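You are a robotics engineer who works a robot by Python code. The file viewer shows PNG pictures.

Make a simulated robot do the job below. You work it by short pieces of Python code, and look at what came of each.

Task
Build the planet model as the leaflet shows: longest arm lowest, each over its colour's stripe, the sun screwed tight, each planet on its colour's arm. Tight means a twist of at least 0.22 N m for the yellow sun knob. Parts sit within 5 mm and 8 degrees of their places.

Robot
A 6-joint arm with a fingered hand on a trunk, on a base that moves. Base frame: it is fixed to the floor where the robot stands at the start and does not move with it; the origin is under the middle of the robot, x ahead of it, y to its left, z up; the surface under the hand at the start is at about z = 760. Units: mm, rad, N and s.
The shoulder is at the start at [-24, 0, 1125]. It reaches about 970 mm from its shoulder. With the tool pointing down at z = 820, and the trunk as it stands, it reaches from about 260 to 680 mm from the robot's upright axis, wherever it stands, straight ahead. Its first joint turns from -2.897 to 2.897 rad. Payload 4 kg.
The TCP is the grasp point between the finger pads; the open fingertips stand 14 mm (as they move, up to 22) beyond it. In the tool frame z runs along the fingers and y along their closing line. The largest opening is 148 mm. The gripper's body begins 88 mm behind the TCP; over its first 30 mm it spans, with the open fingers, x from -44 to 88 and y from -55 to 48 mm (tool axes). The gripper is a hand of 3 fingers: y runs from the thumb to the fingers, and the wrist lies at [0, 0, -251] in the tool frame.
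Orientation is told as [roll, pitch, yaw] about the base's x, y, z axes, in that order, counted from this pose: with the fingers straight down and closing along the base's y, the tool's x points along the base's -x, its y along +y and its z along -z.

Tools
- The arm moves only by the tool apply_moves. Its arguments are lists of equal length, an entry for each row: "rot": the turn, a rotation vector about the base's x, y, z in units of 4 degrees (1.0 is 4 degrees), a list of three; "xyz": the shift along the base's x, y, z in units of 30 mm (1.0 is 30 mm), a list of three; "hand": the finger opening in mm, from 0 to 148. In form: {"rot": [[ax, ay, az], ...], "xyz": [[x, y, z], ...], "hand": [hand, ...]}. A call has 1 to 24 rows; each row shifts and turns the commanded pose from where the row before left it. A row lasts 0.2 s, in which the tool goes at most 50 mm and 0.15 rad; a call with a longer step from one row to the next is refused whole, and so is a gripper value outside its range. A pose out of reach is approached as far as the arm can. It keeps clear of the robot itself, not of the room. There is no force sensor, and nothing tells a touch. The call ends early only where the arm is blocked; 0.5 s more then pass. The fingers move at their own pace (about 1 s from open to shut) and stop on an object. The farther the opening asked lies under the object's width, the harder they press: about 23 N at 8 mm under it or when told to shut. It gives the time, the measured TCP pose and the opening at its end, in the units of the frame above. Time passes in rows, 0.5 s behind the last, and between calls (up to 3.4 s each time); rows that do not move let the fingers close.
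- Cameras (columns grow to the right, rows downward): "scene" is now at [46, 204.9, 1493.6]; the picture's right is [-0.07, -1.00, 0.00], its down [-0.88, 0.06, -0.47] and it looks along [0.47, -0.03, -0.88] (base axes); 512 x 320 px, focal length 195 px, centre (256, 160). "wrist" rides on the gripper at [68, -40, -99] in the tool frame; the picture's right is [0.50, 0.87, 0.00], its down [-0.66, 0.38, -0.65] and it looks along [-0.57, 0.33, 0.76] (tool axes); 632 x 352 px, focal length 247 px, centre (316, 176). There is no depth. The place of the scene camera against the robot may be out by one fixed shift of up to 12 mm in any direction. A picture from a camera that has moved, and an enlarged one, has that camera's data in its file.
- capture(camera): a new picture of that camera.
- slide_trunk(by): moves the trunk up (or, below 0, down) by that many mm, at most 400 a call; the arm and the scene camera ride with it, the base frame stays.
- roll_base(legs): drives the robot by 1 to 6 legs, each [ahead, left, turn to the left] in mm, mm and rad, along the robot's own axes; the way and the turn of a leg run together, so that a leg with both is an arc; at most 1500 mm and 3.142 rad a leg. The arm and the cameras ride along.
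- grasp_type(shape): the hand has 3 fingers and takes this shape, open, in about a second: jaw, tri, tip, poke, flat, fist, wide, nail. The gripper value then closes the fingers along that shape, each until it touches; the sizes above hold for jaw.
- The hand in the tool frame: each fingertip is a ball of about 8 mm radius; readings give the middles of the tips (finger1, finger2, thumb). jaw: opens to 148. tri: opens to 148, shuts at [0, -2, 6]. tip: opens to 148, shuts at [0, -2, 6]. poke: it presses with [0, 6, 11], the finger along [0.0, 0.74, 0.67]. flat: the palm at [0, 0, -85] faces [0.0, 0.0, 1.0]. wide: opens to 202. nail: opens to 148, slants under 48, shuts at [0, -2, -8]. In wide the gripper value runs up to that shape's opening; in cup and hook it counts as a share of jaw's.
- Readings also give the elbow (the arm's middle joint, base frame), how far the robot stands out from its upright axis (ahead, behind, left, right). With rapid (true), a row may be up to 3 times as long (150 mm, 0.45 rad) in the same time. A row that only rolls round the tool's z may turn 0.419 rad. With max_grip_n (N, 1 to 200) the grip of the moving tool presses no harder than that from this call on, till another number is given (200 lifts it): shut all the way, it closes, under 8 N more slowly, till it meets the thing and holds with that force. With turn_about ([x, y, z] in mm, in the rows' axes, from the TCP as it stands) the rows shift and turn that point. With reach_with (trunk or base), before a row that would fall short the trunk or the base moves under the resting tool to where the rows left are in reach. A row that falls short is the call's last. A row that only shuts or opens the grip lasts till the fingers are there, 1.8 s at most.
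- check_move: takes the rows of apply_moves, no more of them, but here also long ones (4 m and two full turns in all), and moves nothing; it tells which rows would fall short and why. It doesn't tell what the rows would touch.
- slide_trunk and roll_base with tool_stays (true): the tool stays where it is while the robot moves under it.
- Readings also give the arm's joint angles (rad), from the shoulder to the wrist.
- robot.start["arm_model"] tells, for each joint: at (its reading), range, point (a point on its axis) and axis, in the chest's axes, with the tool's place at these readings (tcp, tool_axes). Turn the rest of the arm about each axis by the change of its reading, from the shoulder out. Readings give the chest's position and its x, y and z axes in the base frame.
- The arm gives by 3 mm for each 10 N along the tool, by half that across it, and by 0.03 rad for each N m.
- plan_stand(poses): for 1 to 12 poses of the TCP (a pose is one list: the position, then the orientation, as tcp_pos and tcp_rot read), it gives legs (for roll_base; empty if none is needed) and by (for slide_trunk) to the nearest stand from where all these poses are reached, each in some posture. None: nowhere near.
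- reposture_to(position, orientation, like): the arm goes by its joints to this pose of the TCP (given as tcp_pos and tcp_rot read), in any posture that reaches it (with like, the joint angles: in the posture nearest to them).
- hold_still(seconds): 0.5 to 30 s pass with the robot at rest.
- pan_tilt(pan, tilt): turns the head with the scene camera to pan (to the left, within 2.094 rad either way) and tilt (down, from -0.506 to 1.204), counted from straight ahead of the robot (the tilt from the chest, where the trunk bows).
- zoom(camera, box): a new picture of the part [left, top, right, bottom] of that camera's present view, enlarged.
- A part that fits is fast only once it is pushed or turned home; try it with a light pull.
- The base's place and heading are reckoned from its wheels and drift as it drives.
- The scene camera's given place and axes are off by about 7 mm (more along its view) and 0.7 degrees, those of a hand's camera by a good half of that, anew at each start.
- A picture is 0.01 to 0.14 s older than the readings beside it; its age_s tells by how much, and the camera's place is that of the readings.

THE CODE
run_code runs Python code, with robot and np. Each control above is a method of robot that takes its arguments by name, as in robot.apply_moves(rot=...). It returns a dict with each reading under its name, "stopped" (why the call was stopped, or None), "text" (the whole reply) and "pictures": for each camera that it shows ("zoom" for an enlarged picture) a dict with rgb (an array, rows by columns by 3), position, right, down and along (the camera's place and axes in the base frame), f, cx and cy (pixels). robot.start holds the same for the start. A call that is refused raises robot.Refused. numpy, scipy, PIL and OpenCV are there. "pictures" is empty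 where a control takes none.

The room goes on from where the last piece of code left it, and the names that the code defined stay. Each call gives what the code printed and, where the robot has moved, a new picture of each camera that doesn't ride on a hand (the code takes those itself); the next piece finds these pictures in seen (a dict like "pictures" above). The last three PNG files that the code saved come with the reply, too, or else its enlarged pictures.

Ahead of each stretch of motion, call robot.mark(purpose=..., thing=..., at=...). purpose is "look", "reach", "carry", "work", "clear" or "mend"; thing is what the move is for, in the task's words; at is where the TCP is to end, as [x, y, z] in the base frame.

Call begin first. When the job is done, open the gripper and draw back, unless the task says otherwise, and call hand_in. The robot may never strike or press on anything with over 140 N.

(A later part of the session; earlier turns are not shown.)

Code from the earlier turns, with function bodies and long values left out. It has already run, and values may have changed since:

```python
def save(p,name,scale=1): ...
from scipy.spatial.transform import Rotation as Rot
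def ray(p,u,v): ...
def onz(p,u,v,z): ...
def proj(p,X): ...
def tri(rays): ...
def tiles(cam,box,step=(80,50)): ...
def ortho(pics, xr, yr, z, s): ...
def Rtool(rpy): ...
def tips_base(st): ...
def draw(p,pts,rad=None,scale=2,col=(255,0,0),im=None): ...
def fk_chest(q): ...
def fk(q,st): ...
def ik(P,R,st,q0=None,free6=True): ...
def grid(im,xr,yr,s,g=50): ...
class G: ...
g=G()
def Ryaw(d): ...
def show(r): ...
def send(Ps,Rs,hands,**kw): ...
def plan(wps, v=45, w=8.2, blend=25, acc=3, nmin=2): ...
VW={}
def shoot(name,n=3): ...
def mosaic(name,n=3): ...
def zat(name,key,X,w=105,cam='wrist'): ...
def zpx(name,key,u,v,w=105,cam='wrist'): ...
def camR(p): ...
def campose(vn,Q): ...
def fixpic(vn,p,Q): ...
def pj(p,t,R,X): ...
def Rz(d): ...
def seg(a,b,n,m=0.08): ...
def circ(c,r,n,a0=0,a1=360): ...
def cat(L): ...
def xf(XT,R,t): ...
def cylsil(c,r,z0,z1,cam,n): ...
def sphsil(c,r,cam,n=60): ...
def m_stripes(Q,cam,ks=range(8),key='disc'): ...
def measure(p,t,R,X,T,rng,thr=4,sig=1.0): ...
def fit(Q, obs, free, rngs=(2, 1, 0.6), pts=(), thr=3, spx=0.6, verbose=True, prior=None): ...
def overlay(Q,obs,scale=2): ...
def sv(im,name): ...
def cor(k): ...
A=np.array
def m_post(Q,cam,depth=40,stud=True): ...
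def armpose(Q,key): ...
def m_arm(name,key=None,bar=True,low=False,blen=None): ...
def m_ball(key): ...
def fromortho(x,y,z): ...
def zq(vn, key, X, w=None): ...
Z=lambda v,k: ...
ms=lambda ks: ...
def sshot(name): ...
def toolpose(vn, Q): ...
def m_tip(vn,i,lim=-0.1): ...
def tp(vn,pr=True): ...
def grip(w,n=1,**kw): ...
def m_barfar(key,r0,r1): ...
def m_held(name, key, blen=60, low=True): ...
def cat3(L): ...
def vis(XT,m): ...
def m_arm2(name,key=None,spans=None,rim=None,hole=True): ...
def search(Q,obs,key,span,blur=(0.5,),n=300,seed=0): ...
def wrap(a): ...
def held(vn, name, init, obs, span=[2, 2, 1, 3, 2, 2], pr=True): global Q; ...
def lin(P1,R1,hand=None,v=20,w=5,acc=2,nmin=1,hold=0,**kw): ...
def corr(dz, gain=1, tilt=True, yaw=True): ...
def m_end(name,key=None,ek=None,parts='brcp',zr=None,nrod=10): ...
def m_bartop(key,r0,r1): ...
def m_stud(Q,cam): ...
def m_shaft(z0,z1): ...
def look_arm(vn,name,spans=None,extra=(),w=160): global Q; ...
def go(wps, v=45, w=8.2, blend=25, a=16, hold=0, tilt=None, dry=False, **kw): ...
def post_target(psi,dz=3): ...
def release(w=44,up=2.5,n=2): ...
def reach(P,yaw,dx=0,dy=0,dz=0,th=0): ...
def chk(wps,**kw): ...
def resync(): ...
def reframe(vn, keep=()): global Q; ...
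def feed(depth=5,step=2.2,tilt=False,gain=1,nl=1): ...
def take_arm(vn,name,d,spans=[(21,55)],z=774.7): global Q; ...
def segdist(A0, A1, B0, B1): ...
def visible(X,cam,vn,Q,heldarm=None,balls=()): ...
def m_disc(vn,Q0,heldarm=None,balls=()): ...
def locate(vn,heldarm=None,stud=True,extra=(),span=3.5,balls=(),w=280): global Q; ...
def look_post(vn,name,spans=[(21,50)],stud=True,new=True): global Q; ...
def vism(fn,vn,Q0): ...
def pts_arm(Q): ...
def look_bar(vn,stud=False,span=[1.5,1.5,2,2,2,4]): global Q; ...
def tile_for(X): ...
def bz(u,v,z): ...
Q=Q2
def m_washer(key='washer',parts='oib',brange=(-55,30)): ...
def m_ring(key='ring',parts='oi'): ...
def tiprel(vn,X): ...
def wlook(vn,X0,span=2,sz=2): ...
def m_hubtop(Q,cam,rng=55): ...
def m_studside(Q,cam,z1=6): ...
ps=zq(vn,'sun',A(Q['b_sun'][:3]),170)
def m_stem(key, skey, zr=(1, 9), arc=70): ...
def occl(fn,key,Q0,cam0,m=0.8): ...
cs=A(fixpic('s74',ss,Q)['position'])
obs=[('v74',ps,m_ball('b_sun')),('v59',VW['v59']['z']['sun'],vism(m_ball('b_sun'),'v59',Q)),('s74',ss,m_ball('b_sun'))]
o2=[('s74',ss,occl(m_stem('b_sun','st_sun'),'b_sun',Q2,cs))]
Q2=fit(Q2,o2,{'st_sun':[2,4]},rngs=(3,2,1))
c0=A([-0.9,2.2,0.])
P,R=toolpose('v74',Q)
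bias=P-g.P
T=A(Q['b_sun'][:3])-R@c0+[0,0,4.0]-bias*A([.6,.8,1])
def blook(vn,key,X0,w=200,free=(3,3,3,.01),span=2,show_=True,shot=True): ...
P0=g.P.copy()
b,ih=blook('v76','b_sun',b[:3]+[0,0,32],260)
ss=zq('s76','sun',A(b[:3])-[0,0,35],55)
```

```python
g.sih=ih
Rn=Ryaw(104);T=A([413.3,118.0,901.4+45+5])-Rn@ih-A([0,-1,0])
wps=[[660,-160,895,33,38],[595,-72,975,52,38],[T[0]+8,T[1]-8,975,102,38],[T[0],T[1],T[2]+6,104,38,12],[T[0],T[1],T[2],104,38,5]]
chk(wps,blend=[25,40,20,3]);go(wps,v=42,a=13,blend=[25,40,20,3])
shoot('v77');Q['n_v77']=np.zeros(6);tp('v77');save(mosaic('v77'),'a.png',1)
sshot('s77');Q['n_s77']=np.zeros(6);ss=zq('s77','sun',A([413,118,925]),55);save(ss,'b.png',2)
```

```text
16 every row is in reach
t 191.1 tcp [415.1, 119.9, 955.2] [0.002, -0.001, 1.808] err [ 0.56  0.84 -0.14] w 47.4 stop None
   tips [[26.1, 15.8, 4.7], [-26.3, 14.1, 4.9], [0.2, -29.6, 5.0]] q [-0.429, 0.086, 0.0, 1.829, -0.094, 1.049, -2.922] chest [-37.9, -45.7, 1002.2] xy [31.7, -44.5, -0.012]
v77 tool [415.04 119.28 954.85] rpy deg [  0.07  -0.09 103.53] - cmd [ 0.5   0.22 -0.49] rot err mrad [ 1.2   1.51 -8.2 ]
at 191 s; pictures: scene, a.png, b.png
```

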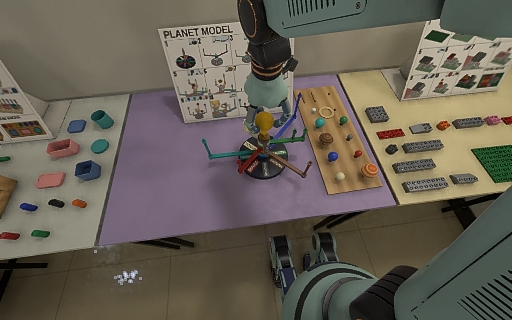

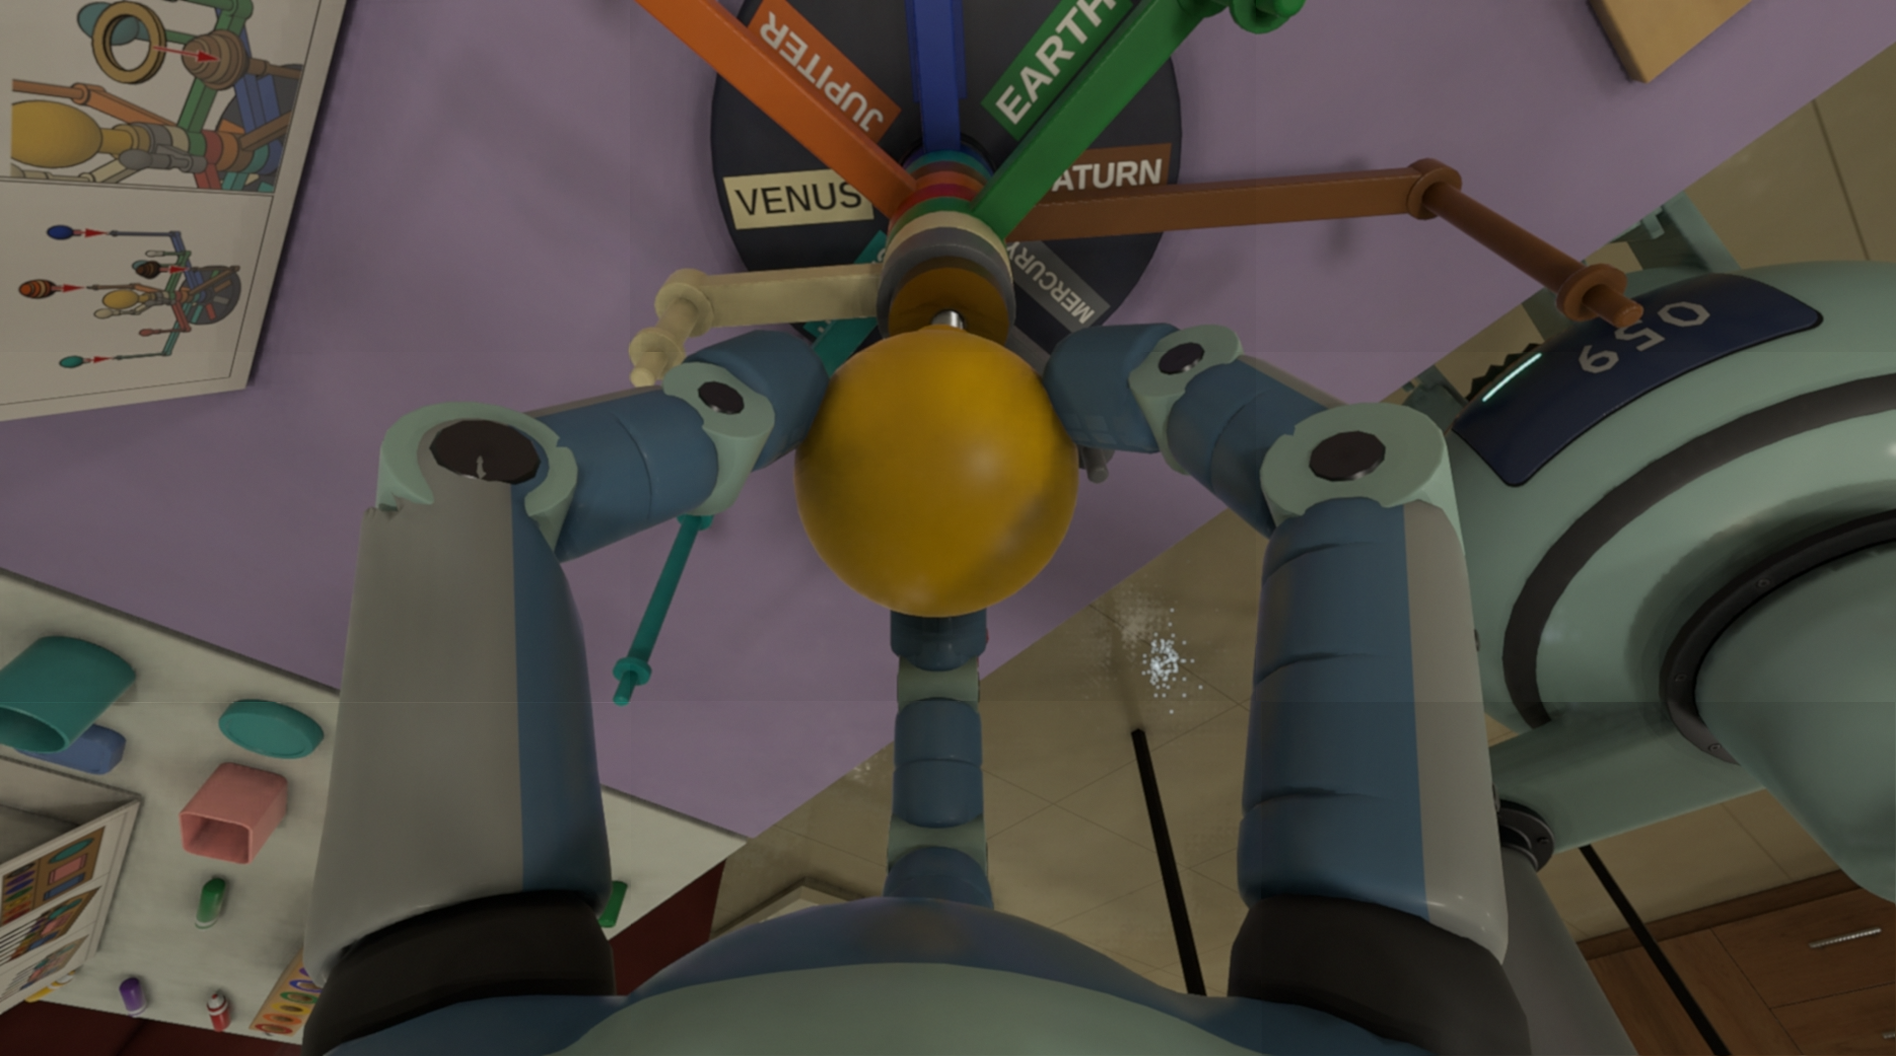

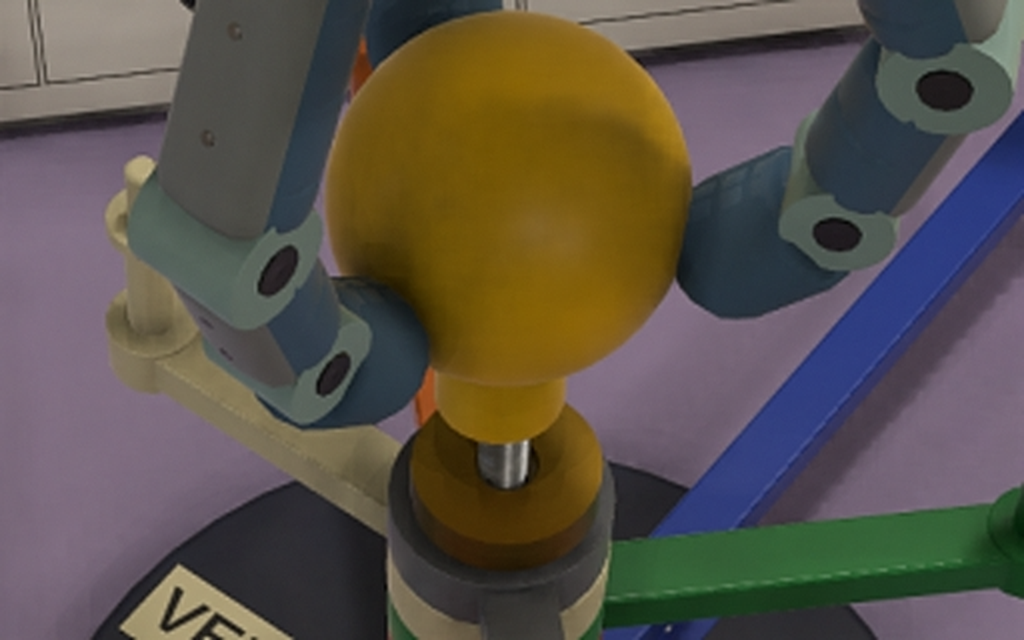

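```python
def m_wseat(arc):
    def f(Q,cam):
        x,y,z=Q['washer'][:3];ro,ri,h=Q['wdim'];c=A([x,y,z]);az=np.degrees(np.arctan2(cam[1]-y,cam[0]-x))
        return xf(cat([circ([0,0,0],ro,40,az-arc,az+arc),circ([0,0,-h],ro,16,az-50,az+50)]),np.eye(3),c)
    return f
def m_studsil(z0,z1):
    def f(Q,cam):
        c=A([*Q['disc'][:2],0.]);return xf(cat([cylsil([0,0],3.92,z0,z1,cam-c,8)]),np.eye(3),c)
    return f
Q['washer']=A([413.6,117.7,889.])
m73=VW['v73']['mos'];z73=VW['s73']['z']['post']
Q=fit(Q,[('v73',m73,m_wseat(150)),('v73',m73,m_stud),('s73',z73,m_wseat(150)),('s73',z73,m_stud)],{'washer':[2,2,2],'n_s73':[1,1,1,1,1,1]},rngs=(3,2,1,.6))
vn='v77';locate(vn,stud=False)
pw=zq(vn,'w',A([413,118,900]),100);pb=zq(vn,'b',A([413,118,950]),220)
P,R=toolpose(vn,Q);Q['b_sun']=np.r_[P+R@ih,25.8,0,0];Q['st_sun']=A([9.9,44.])
cs=A(fixpic('s77',ss,Q)['position']);cw=campose(vn,Q)[0]
def maskpx(fn,vn,pic,Q0,boxes):
    fp=fixpic(vn,pic,Q0);X=fn(Q0,A(fp['position']))[0];uv=A([proj(fp,x) for x in X])*2;ok=np.ones(len(X),bool)
    for l,t,r,b in boxes: ok&=~((uv[:,0]>l)&(uv[:,0]<r)&(uv[:,1]>t)&(uv[:,1]<b))
    def f(Q,cam):
        o=fn(Q,cam);return o[0],o[1],(ok&o[2] if len(o)>2 else ok)
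    return f
ref=[(vn,pw,m_wseat(100)),(vn,pw,m_studsil(890,893)),('s77',ss,m_wseat(115)),('s77',ss,m_studsil(890,896))]
Q=fit(Q,ref,{'n_v77':[.5,.5,.5,1,1,1],'n_s77':[1,1,1,1,1,1]},rngs=(3,2,1,.6))
P,R=toolpose(vn,Q);Q['b_sun'][:3]=P+R@ih
ob=[(vn,pb,vism(m_ball('b_sun'),vn,Q)),('s77',ss,maskpx(m_ball('b_sun'),'s77',ss,Q,[(300,265,440,420)]))]
Q=fit(Q,ob,{'b_sun':[2,2,2,.5,.001,.001]},rngs=(3,2,1,.6))
o2=[('s77',ss,occl(m_stem('b_sun','st_sun',arc=85),'b_sun',Q,cs)),(vn,pw,occl(m_stem('b_sun','st_sun',arc=35),'b_sun',Q,cw,.3))]
Q2=fit(Q,ob+o2,{'b_sun':[2,2,2,.5,3,3],'st_sun':[.5,3]},rngs=(4,3,2,1,.6))
sv(overlay(Q2,[ob[1],o2[0]]+ref[2:]),'a.png');sv(overlay(Q2,[o2[1]]+ref[:2]),'b.png')
def foot(Q,key,skey):
    b=Q[key];R=Rot.from_rotvec(np.radians([b[4],b[5],0])).as_matrix();return b[:3]+R@A([0,0,-Q[skey][1]])
print('foot',foot(Q2,'b_sun','st_sun'))
```

```text
fit: [(56, 0.25), (30, 0.36), (56, 0.43), (36, 0.47)]
   washer [413.41 117.62 888.21] +- [0.19 0.07 0.49]
   n_s73 [ 0.27  0.2  -0.72 -0.05  0.16  0.03] +- [0.5  0.51 0.95 0.87 0.87 1.  ]
fit: [(74, 0.17)]
   n_v77 [-0.06 -0.68  0.07  0.31  0.5   0.13] +- [0.67 0.69 0.63 2.3  2.04 1.54]
v77 tool [415.38 118.91 954.33] rpy deg [  0.08  -0.06 103.54] - cmd [ 0.84 -0.14 -1.01] rot err mrad [ 0.66  1.64 -7.97]
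fit: [(46, 0.57), (0, None), (56, 0.26), (16, 0.33)]
   n_v77 [-0.54 -1.41 -1.17  1.25 -0.39 -0.1 ] +- [0.18 0.22 0.42 0.93 0.94 0.99]
   n_s77 [ 0.33 -0.01 -0.17  0.01  0.19  0.02] +- [0.5  0.5  0.97 0.87 0.87 1.  ]
fit: [(47, 0.47), (50, 0.53)]
   b_sun [415.36 118.89 949.98  26.01   0.     0.  ] +- [0.06 0.07 0.09 0.04 0.   0.  ]
fit: [(47, 0.47), (50, 0.52), (18, 0.28), (16, 0.4)]
   b_sun [415.35 118.9  949.98  26.01   0.3    1.52] +- [0.06 0.07 0.09 0.04 0.16 0.15]
   st_sun [ 9.98 43.69] +- [0.17 0.39]
foot [414.19 119.12 906.3 ]
at 191 s; pictures: a.png, b.png
```

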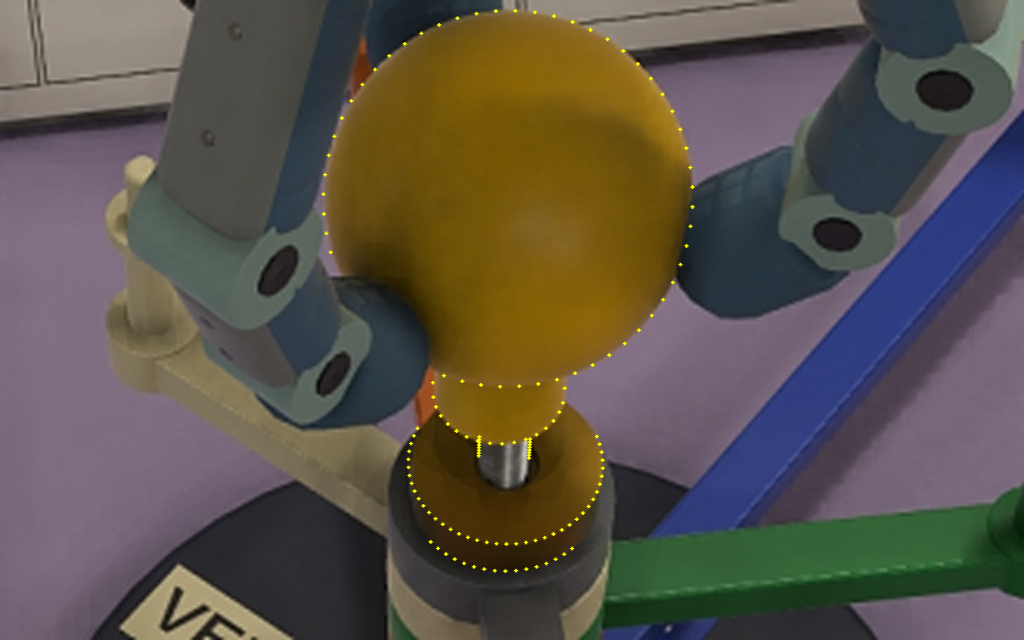

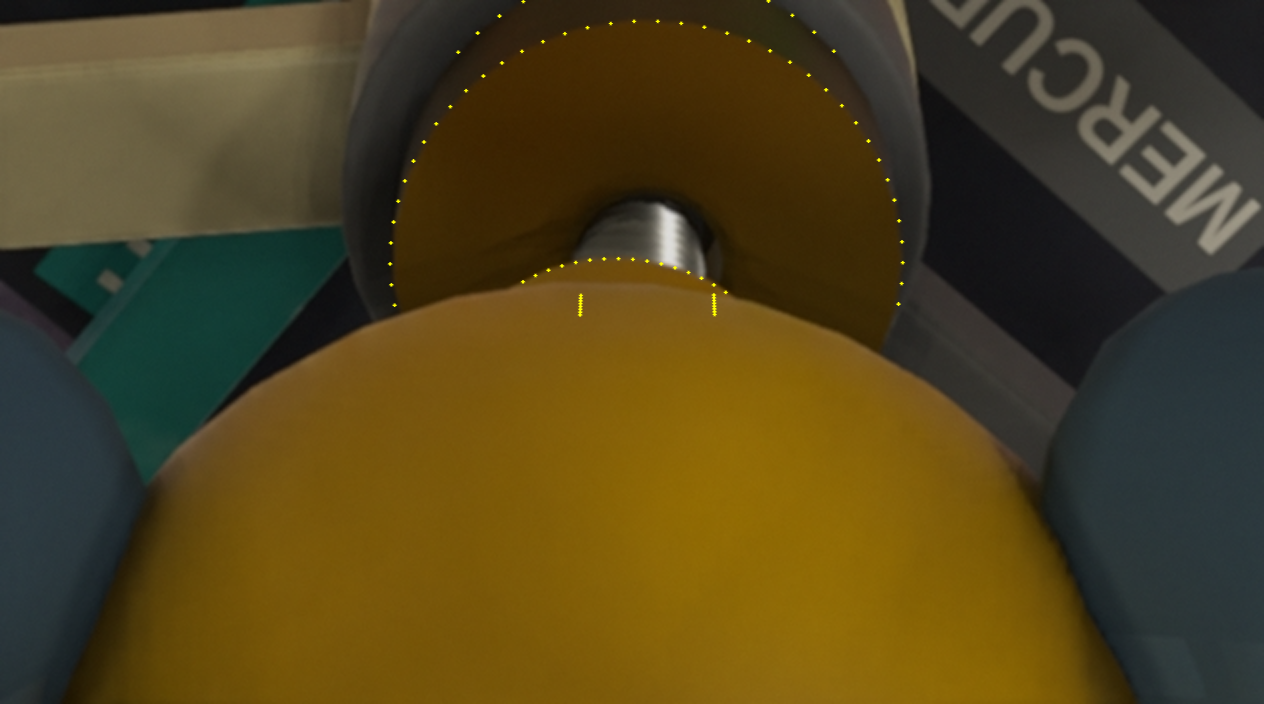

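```python
Q=Q2
def sunlook(k,X0,stem=True,pic=True):
    global Q
    vn='v%d'%k;sn='s%d'%k
    shoot(vn,0);Q['n_'+vn]=np.zeros(6);sshot(sn);Q['n_'+sn]=np.zeros(6)
    import io,contextlib
    with contextlib.redirect_stdout(io.StringIO()):
        locate(vn,stud=False)
        pw=zq(vn,'w',A([413,118,897]),100);pb=zq(vn,'b',A(X0),220);ss=zq(sn,'sun',A([413,118,920]),55)
        ref=[(vn,pw,m_wseat(60)),(sn,ss,m_wseat(90))]
        Q=fit(Q,ref,{'n_'+vn:[.3,.3,.3,.7,.7,.7],'n_'+sn:[1,1,1,1,1,1]},rngs=(3,2,1,.6))
        Q['b_sun'][:3]=X0
        ob=[(vn,pb,vism(m_ball('b_sun'),vn,Q))];Q=search(Q,ob,'b_sun',[2,2,4,.001,.001,.001],n=600)
        Q=fit(Q,ob,{'b_sun':[2,2,2,.001,.001,.001]},rngs=(2,1,.6))
        ob+=[(sn,ss,m_ball('b_sun'))]
        Q=fit(Q,ob,{'b_sun':[2,2,2,.001,.001,.001]},rngs=(3,1.5,.6))
        cs=A(fixpic(sn,ss,Q)['position']);cw=campose(vn,Q)[0]
        o2=[(sn,ss,occl(m_stem('b_sun','st_sun',arc=85),'b_sun',Q,cs)),(vn,pw,occl(m_stem('b_sun','st_sun',arc=35),'b_sun',Q,cw,.3))]
        if stem: Q=fit(Q,ob+o2,{'b_sun':[2,2,2,.001,2,2]},rngs=(3,2,1,.6))
    P,R=toolpose(vn,Q);b=Q['b_sun'];ih=R.T@(b[:3]-P)
    print('ball',b[:3],'tilt',b[4:],'foot',foot(Q,'b_sun','st_sun'),'\n in tool',ih,'tool-cmd',P-g.P,'roterr',Rot.from_matrix(R@g.R.T).as_rotvec()*1000)
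    if pic: sv(overlay(Q,[ob[1],o2[0],ref[1]]),'a.png');sv(overlay(Q,[o2[1],ref[0]]),'b.png')
    return b[:3].copy(),ih
robot.mark(purpose='carry',thing='sun',at=[413,118,946])
P0=g.P.copy();Ps=[P0+A([-1.3,-1.0,-z]) for z in (1.5,3.5,5,6.5,8)]
send(Ps,[g.R]*5,[38]*5)
b,ih=sunlook(78,A([414,118,942.5]))
```

```text
t 192.4 tcp [412.6, 119.0, 947.5] [0.001, -0.003, 1.806] err [-0.64  0.94  0.16] w 47.4 stop None
   tips [[26.1, 15.8, 4.7], [-26.3, 14.1, 4.9], [0.2, -29.6, 5.0]] q [-0.426, 0.089, 0.0, 1.847, -0.094, 1.026, -2.923] chest [-37.9, -45.7, 1002.2] xy [31.7, -44.5, -0.012]
ball [414.16 117.6  942.47] tilt [0.24 1.44] foot [413.06 117.79 898.79] 
 in tool [-0.77  1.1   4.36] tool-cmd [ 2.17 -0.95 -0.51] roterr [ -0.13  -0.61 -10.67]
at 192 s; pictures: scene, a.png, b.png
```

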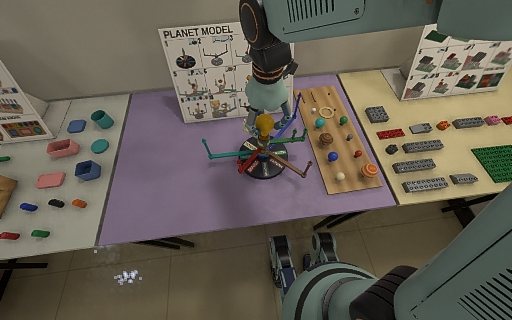

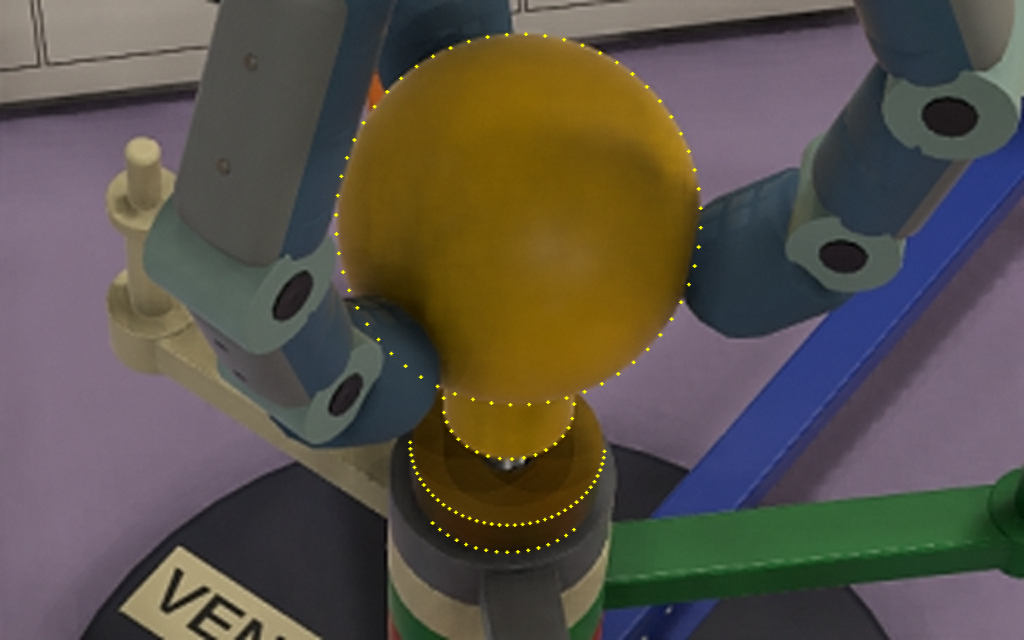

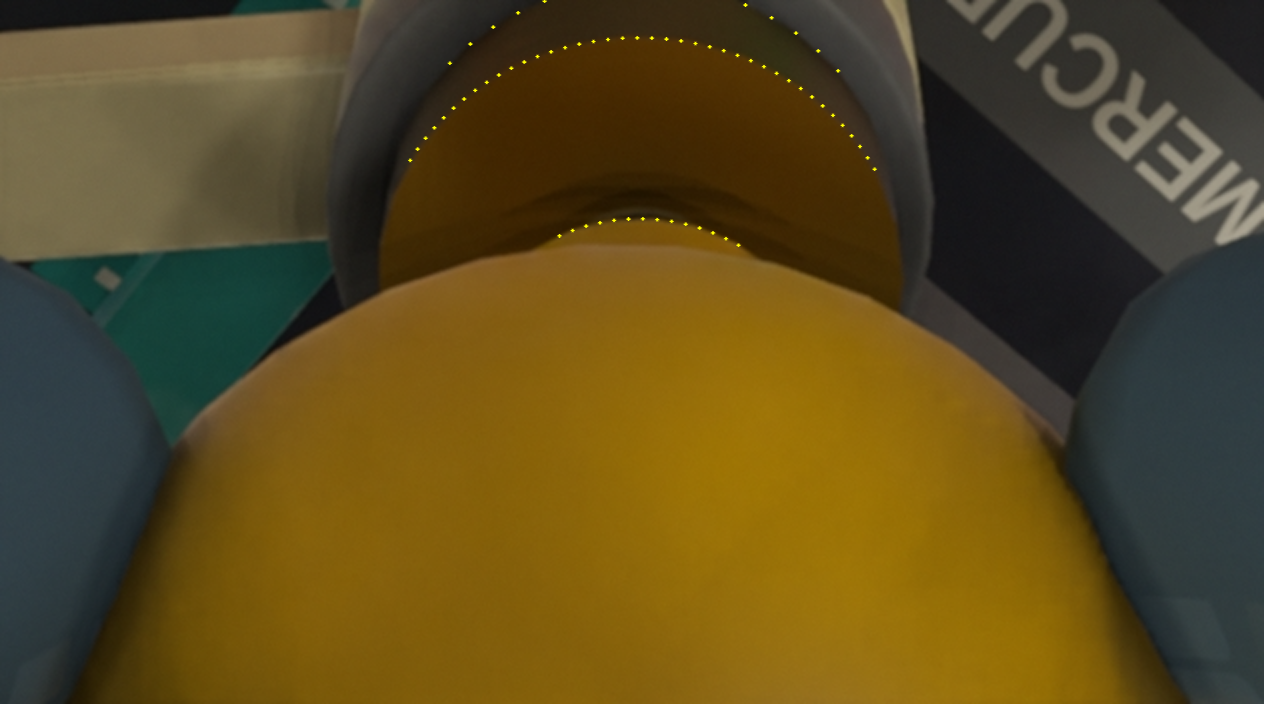

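```python
P0=g.P.copy();Ps=[P0+A([-.5,.2,-z]) for z in (1.5,3)]
send(Ps,[g.R]*2,[38]*2)
b,ih=sunlook(79,b-[0,0,1.5])
```

```text
t 193.0 tcp [413.1, 118.5, 944.4] [0.001, -0.003, 1.806] err [0.36 0.24 0.06] w 47.4 stop None
   tips [[26.1, 15.8, 4.7], [-26.3, 14.1, 4.9], [0.2, -29.6, 5.0]] q [-0.424, 0.093, 0.0, 1.854, -0.096, 1.014, -2.922] chest [-37.8, -45.6, 1002.2] xy [31.7, -44.5, -0.012]
ball [414.13 117.62 938.52] tilt [0.36 1.03] foot [413.35 117.9  894.83] 
 in tool [-0.78  1.09  4.54] tool-cmd [ 2.63 -1.13 -1.27] roterr [-0.75 -1.62 -9.32]
at 193 s; pictures: scene, a.png, b.png
```

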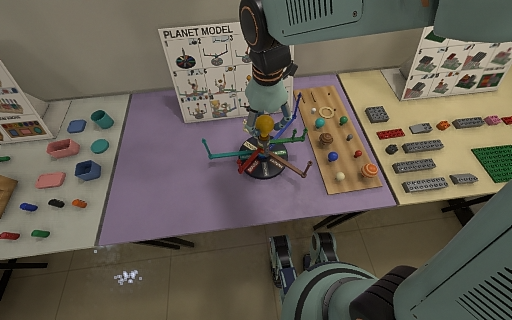

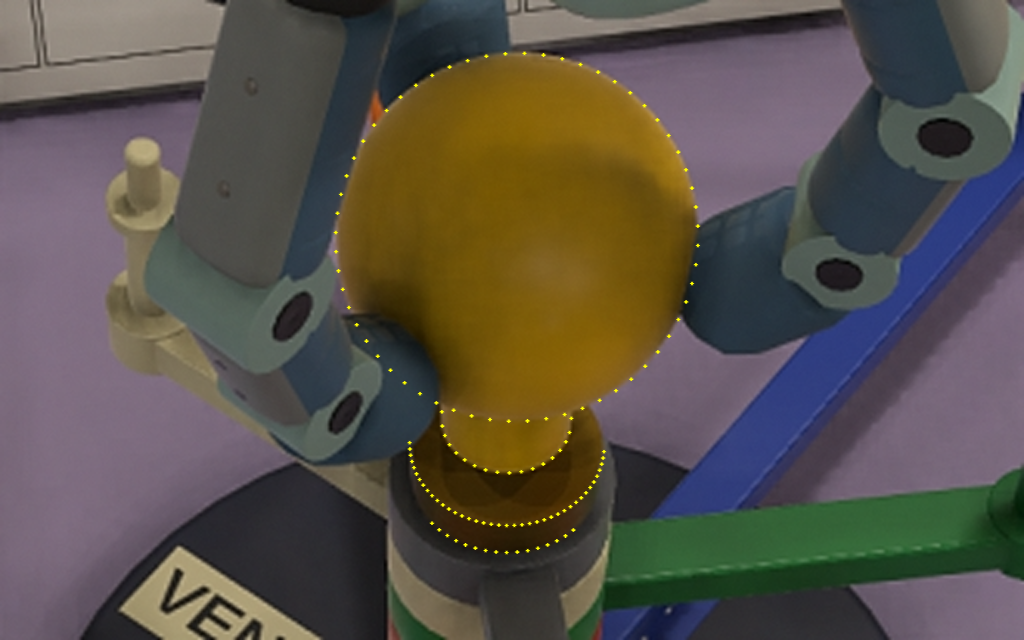

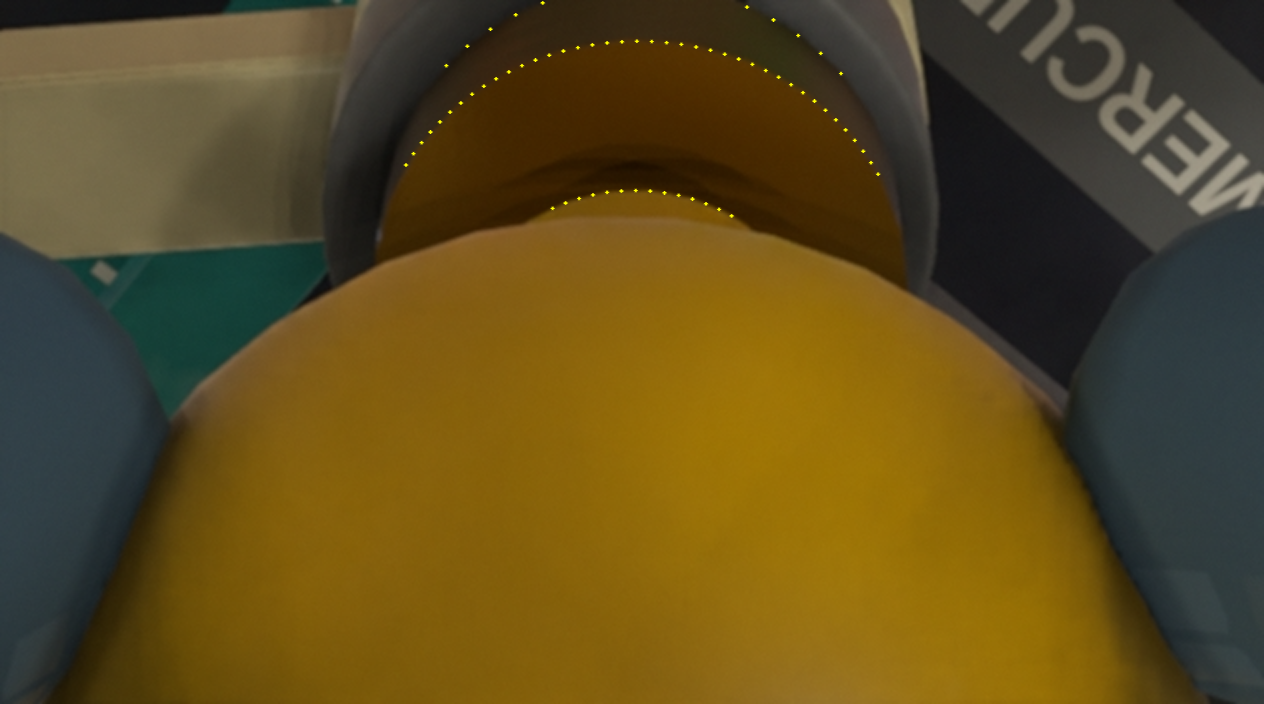

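```python
P0=g.P.copy();Ps=[P0+A([-.3,.2,-z]) for z in (1.7,3.5)]
send(Ps,[g.R]*2,[38]*2)
b,ih=sunlook(80,b-[0,0,1.8])
```

```text
t 193.7 tcp [412.1, 118.3, 941.9] [-0.003, 0.0, 1.808] err [-0.34 -0.16  1.06] w 47.4 stop None
   tips [[26.1, 15.8, 4.7], [-26.1, 14.7, 5.1], [0.2, -29.6, 5.0]] q [-0.426, 0.094, 0.0, 1.859, -0.096, 1.007, -2.922] chest [-37.9, -45.6, 1002.2] xy [31.7, -44.5, -0.012]
ball [413.59 118.22 937.15] tilt [-0.31 -0.22] foot [413.76 117.98 893.45] 
 in tool [-1.36  1.37  5.09] tool-cmd [ 2.78 -1.25  1.4 ] roterr [ 0.6  -2.75 -8.16]
at 194 s; pictures: scene, a.png, b.png
```

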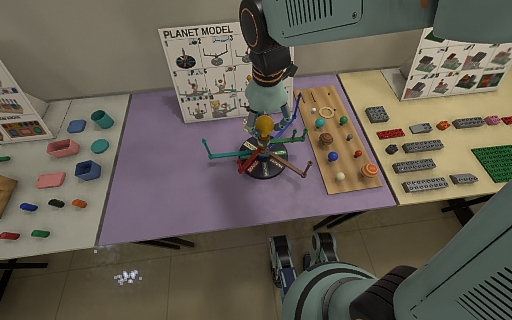

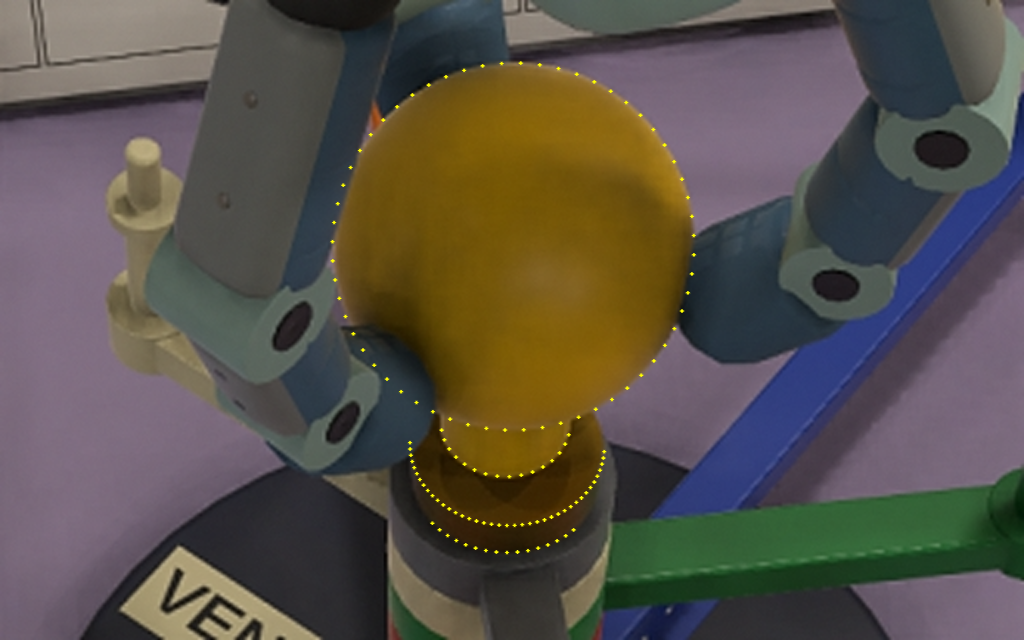

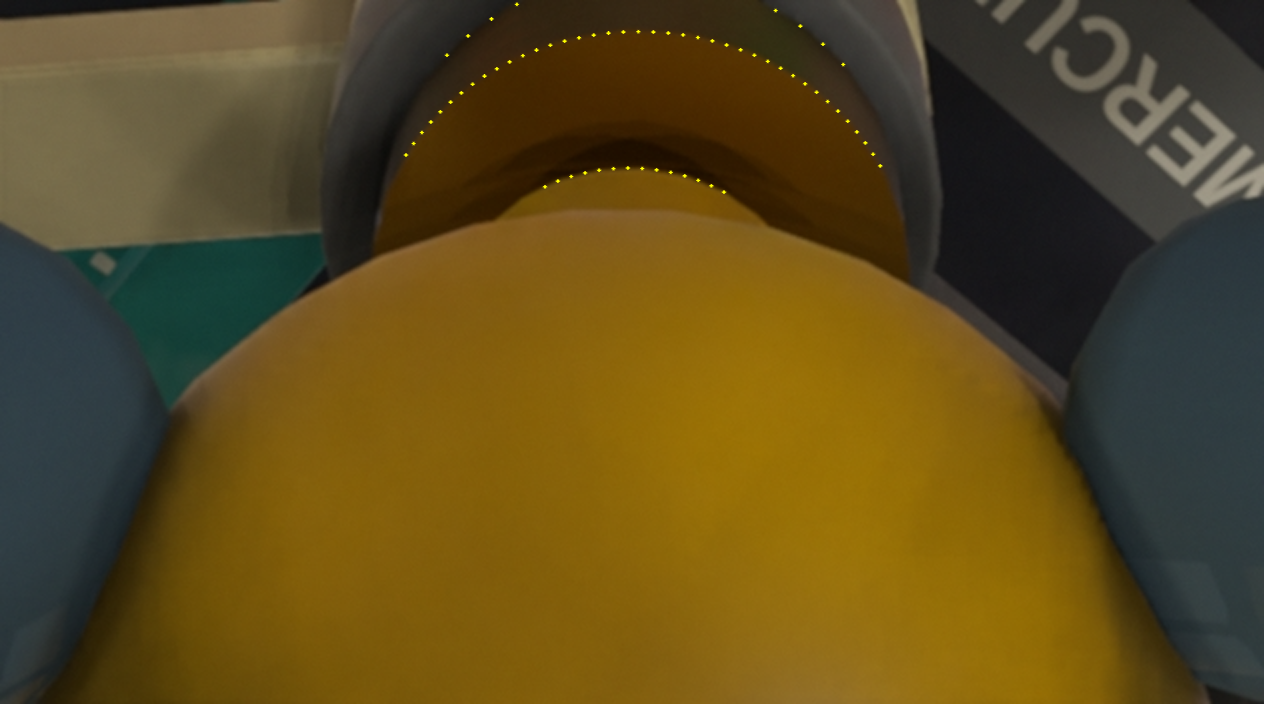

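```python
def roll(deg,hand=None,w=23,**kw):
    # pure turn about the tool's own axis, eased in and out
    n=1
    while True:
        k=np.arange(n);prof=np.minimum(1,np.minimum(k+1,n-k)/2.0)
        if prof.sum()*w>=abs(deg): break
        n+=1
    u=np.cumsum(prof)/prof.sum();h=g.hand if hand is None else hand;y0=g.yaw
    r=send([g.P.copy()]*n,[Ryaw(y0+deg*a) for a in u],[h]*n,**kw);g.yaw=y0+deg;return r
robot.mark(purpose='work',thing='sun',at=[413,118,938])
zlog=[(g.yaw,b[2])]
roll(-126)
b,ih=sunlook(81,b-[0,0,1.0]);zlog.append((g.yaw,b[2]))
```

```text
t 195.5 tcp [412.3, 119.1, 941.3] [-0.002, -0.002, -0.391] err [-0.14  0.64  0.46] w 47.9 stop None
   tips [[26.1, 15.8, 4.7], [-26.1, 15.1, 5.8], [0.2, -29.6, 5.0]] q [-0.428, 0.094, 0.0, 1.859, -0.101, 1.007, -0.717] chest [-38.2, -45.7, 1002.1] xy [31.7, -44.5, -0.012]
ball [413.56 118.18 936.76] tilt [-0.05  0.11] foot [413.48 118.14 893.06] 
 in tool [-0.5   1.39  4.15] tool-cmd [ 0.12 -1.36  0.07] roterr [-3.38 -1.41 -5.26]
at 195 s; pictures: scene, a.png, b.png
```

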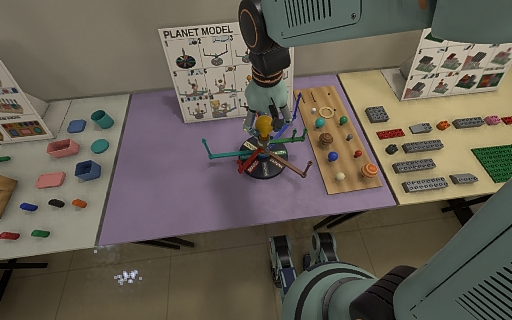

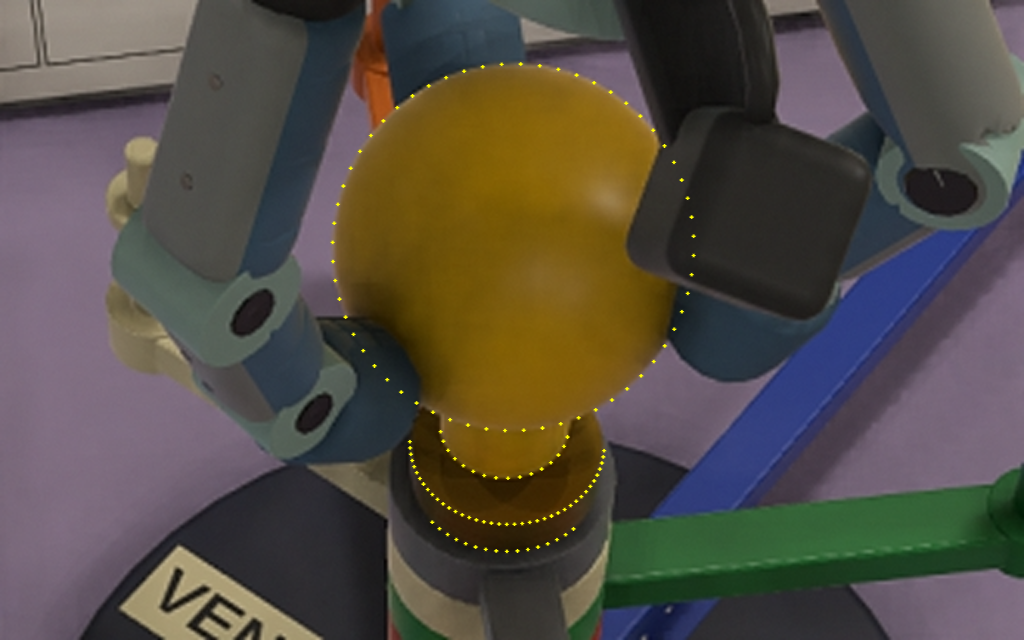

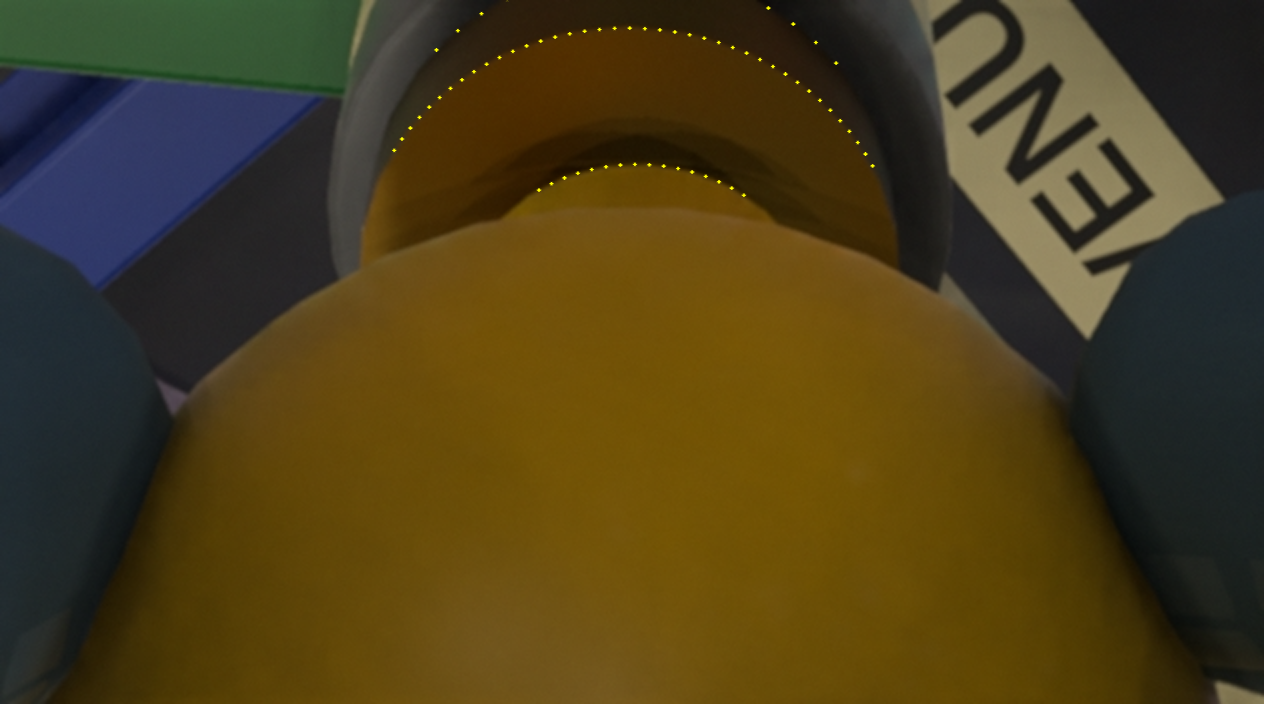

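```python
roll(-204)
b,ih=sunlook(82,b-[0,0,.7]);zlog.append((g.yaw,b[2]));print(g.st['text'])
```

```text
t 197.8 tcp [412.0, 120.0, 940.6] [-0.002, -0.001, 2.335] err [-0.44  1.54 -0.24] w 48.4 stop None
   tips [[26.1, 15.8, 4.7], [-26.5, 14.5, 4.0], [0.2, -29.6, 5.0]] q [-0.424, 0.094, 0.0, 1.861, -0.094, 1.004, 2.834] chest [-38.1, -45.7, 1002.2] xy [31.7, -44.5, -0.012]
ball [413.76 118.1  936.2 ] tilt [-0.08 -0.23] foot [413.94 118.05 892.51] 
 in tool [-0.87  0.84  4.51] tool-cmd [ 2.52 -0.42 -0.13] roterr [ 3.29 -1.48 -6.52]
time: 197.8
tcp_pos: [412.0, 120.0, 940.6]
tcp_rot: [-0.002, -0.001, 2.335]
grip_width: 48.4
shape: jaw
fingertips: [[26.1, 15.8, 4.7], [-26.5, 14.5, 4.0], [0.2, -29.6, 5.0]]
joint angles: [-0.424, 0.094, 0.0, 1.861, -0.094, 1.004, 2.834]
elbow: [130.7, -15.1, 1345.9]
joints allow a turn about the tool's z of: [0.175, -5.76]
trunk travel left (down, up): [-145.0, 172.0]
robot x, y, heading: [31.7, -44.5, -0.012]
stands out: [487.0, 316.0, 339.0, 260.0]
chest position: [-38.1, -45.7, 1002.2]
chest axes: [[0.9802, -0.0121, -0.1976], [0.0123, 0.9999, 0.0], [0.1976, -0.0024, 0.9803]]
head pan, tilt: [-0.07, 1.08]
at 198 s; pictures: scene, a.png, b.png
```

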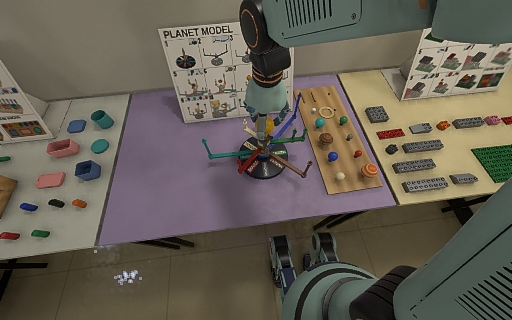

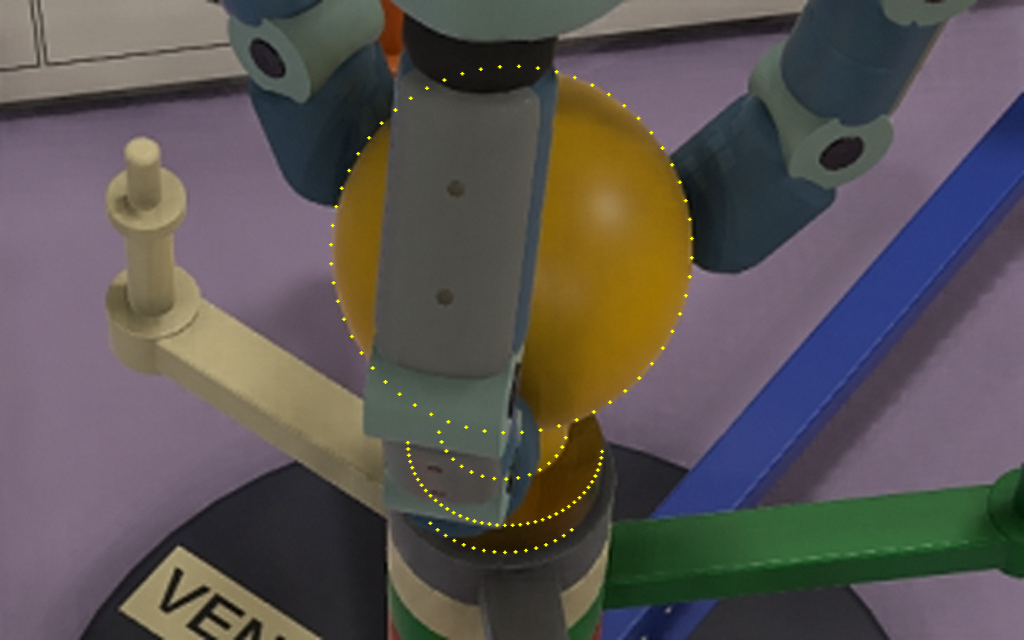

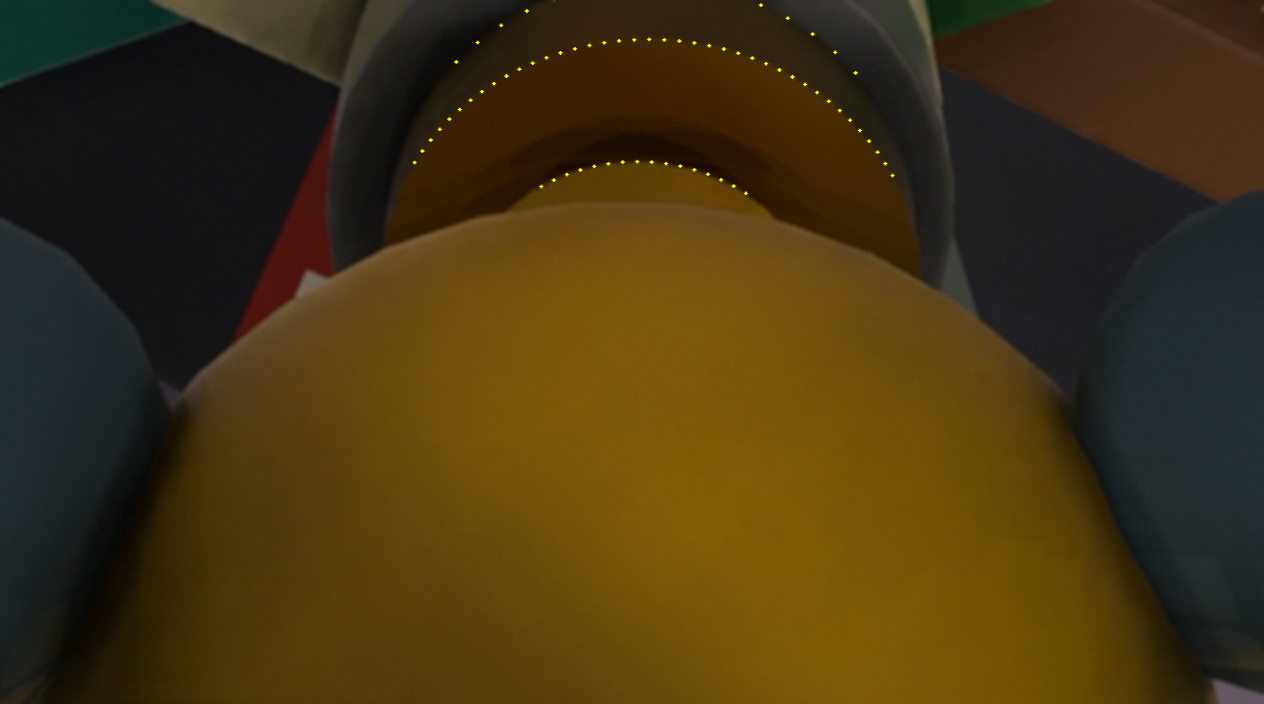

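```python
def sunz(sn):
    import io,contextlib
    ss=VW[sn]['z']['sun'];Q2=dict(Q);Q2['b_sun']=A([413.57,118.2,Q['b_sun'][2],26.01,0,0])
    with contextlib.redirect_stdout(io.StringIO()):
        Q2=fit(Q2,[(sn,ss,m_wseat(90))],{'n_'+sn:[1,1,1,1,1,1]},rngs=(3,2,1,.6))
        Q2=search(Q2,[(sn,ss,m_ball('b_sun'))],'b_sun',[.001,.001,3,.001,.001,.001],n=100)
        Q2=fit(Q2,[(sn,ss,m_ball('b_sun'))],{'b_sun':[.001,.3,2,.001,.001,.001]},rngs=(2,1,.6))
    return Q2['b_sun'][2]
print([round(sunz(s),2) for s in ['s79','s80','s81']])
def rewind(k,deg=330,dz=-1.0,force=12):
    grip(62)
    roll(deg)
    sshot('s%d'%k);Q['n_s%d'%k]=np.zeros(6);ss=zq('s%d'%k,'sun',A([413,118,920]),55);z=sunz('s%d'%k);Q['b_sun'][2]=z;print('sun z',z,'gap',z-43.69-Q['washer'][2]);save(ss,'c.png',2)
    P1=g.P+[0,0,dz];send([P1,P1],[g.R]*2,[38,38],max_grip_n=force)
rewind(83,dz=-0.5)
roll(-330)
b,ih=sunlook(84,b-[0,0,1.1]);zlog.append((g.yaw,b[2]))
```

```text
[np.float64(939.42), np.float64(937.22), np.float64(936.75)]
t 198.7 tcp [412.5, 118.0, 939.7] [-0.001, -0.001, 2.335] err [ 0.06 -0.46 -1.14] w 63.7 stop None
   tips [[33.3, 18.7, 4.7], [-34.6, 18.8, 5.6], [0.1, -39.2, 4.7]] q [-0.426, 0.096, 0.0, 1.862, -0.094, 1.002, 2.836] chest [-37.9, -45.7, 1002.1] xy [31.7, -44.5, -0.012]
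t 202.3 tcp [412.9, 119.4, 940.2] [0.006, -0.001, 1.812] err [ 0.46  0.94 -0.64] w 62.4 stop None
   tips [[34.2, 19.5, 5.3], [-33.8, 19.8, 5.8], [-1.0, -38.9, 5.6]] q [-0.426, 0.099, 0.0, 1.857, -0.094, 1.011, -2.927] chest [-37.9, -45.7, 1002.2] xy [31.7, -44.5, -0.012]
sun z 936.0448637792706 gap 4.14553548273102
t 203.5 tcp [412.7, 119.5, 939.4] [0.005, -0.003, 1.809] err [ 0.26  1.04 -0.94] w 47.5 stop None
   tips [[25.9, 14.3, 4.7], [-25.4, 15.8, 4.7], [-0.2, -30.2, 5.0]] q [-0.426, 0.099, 0.0, 1.859, -0.094, 1.009, -2.922] chest [-37.8, -45.7, 1002.2] xy [31.7, -44.5, -0.012]
t 207.5 tcp [412.2, 117.9, 939.4] [0.002, -0.002, 2.334] err [-0.24 -0.56 -0.94] w 48.3 stop None
   tips [[25.9, 14.3, 4.7], [-27.8, 15.3, 5.7], [-0.2, -30.2, 4.7]] q [-0.426, 0.098, 0.0, 1.862, -0.096, 1.004, 2.836] chest [-37.8, -45.6, 1002.2] xy [31.7, -44.5, -0.012]
ball [413.54 118.16 935.21] tilt [-0.15 -0.69] foot [414.06 118.04 891.52] 
 in tool [-1.39  0.5   3.81] tool-cmd [ 2.42 -0.96 -1.31] roterr [ 0.73  1.02 -7.16]
at 208 s; pictures: scene, c.png, a.png, b.png
```

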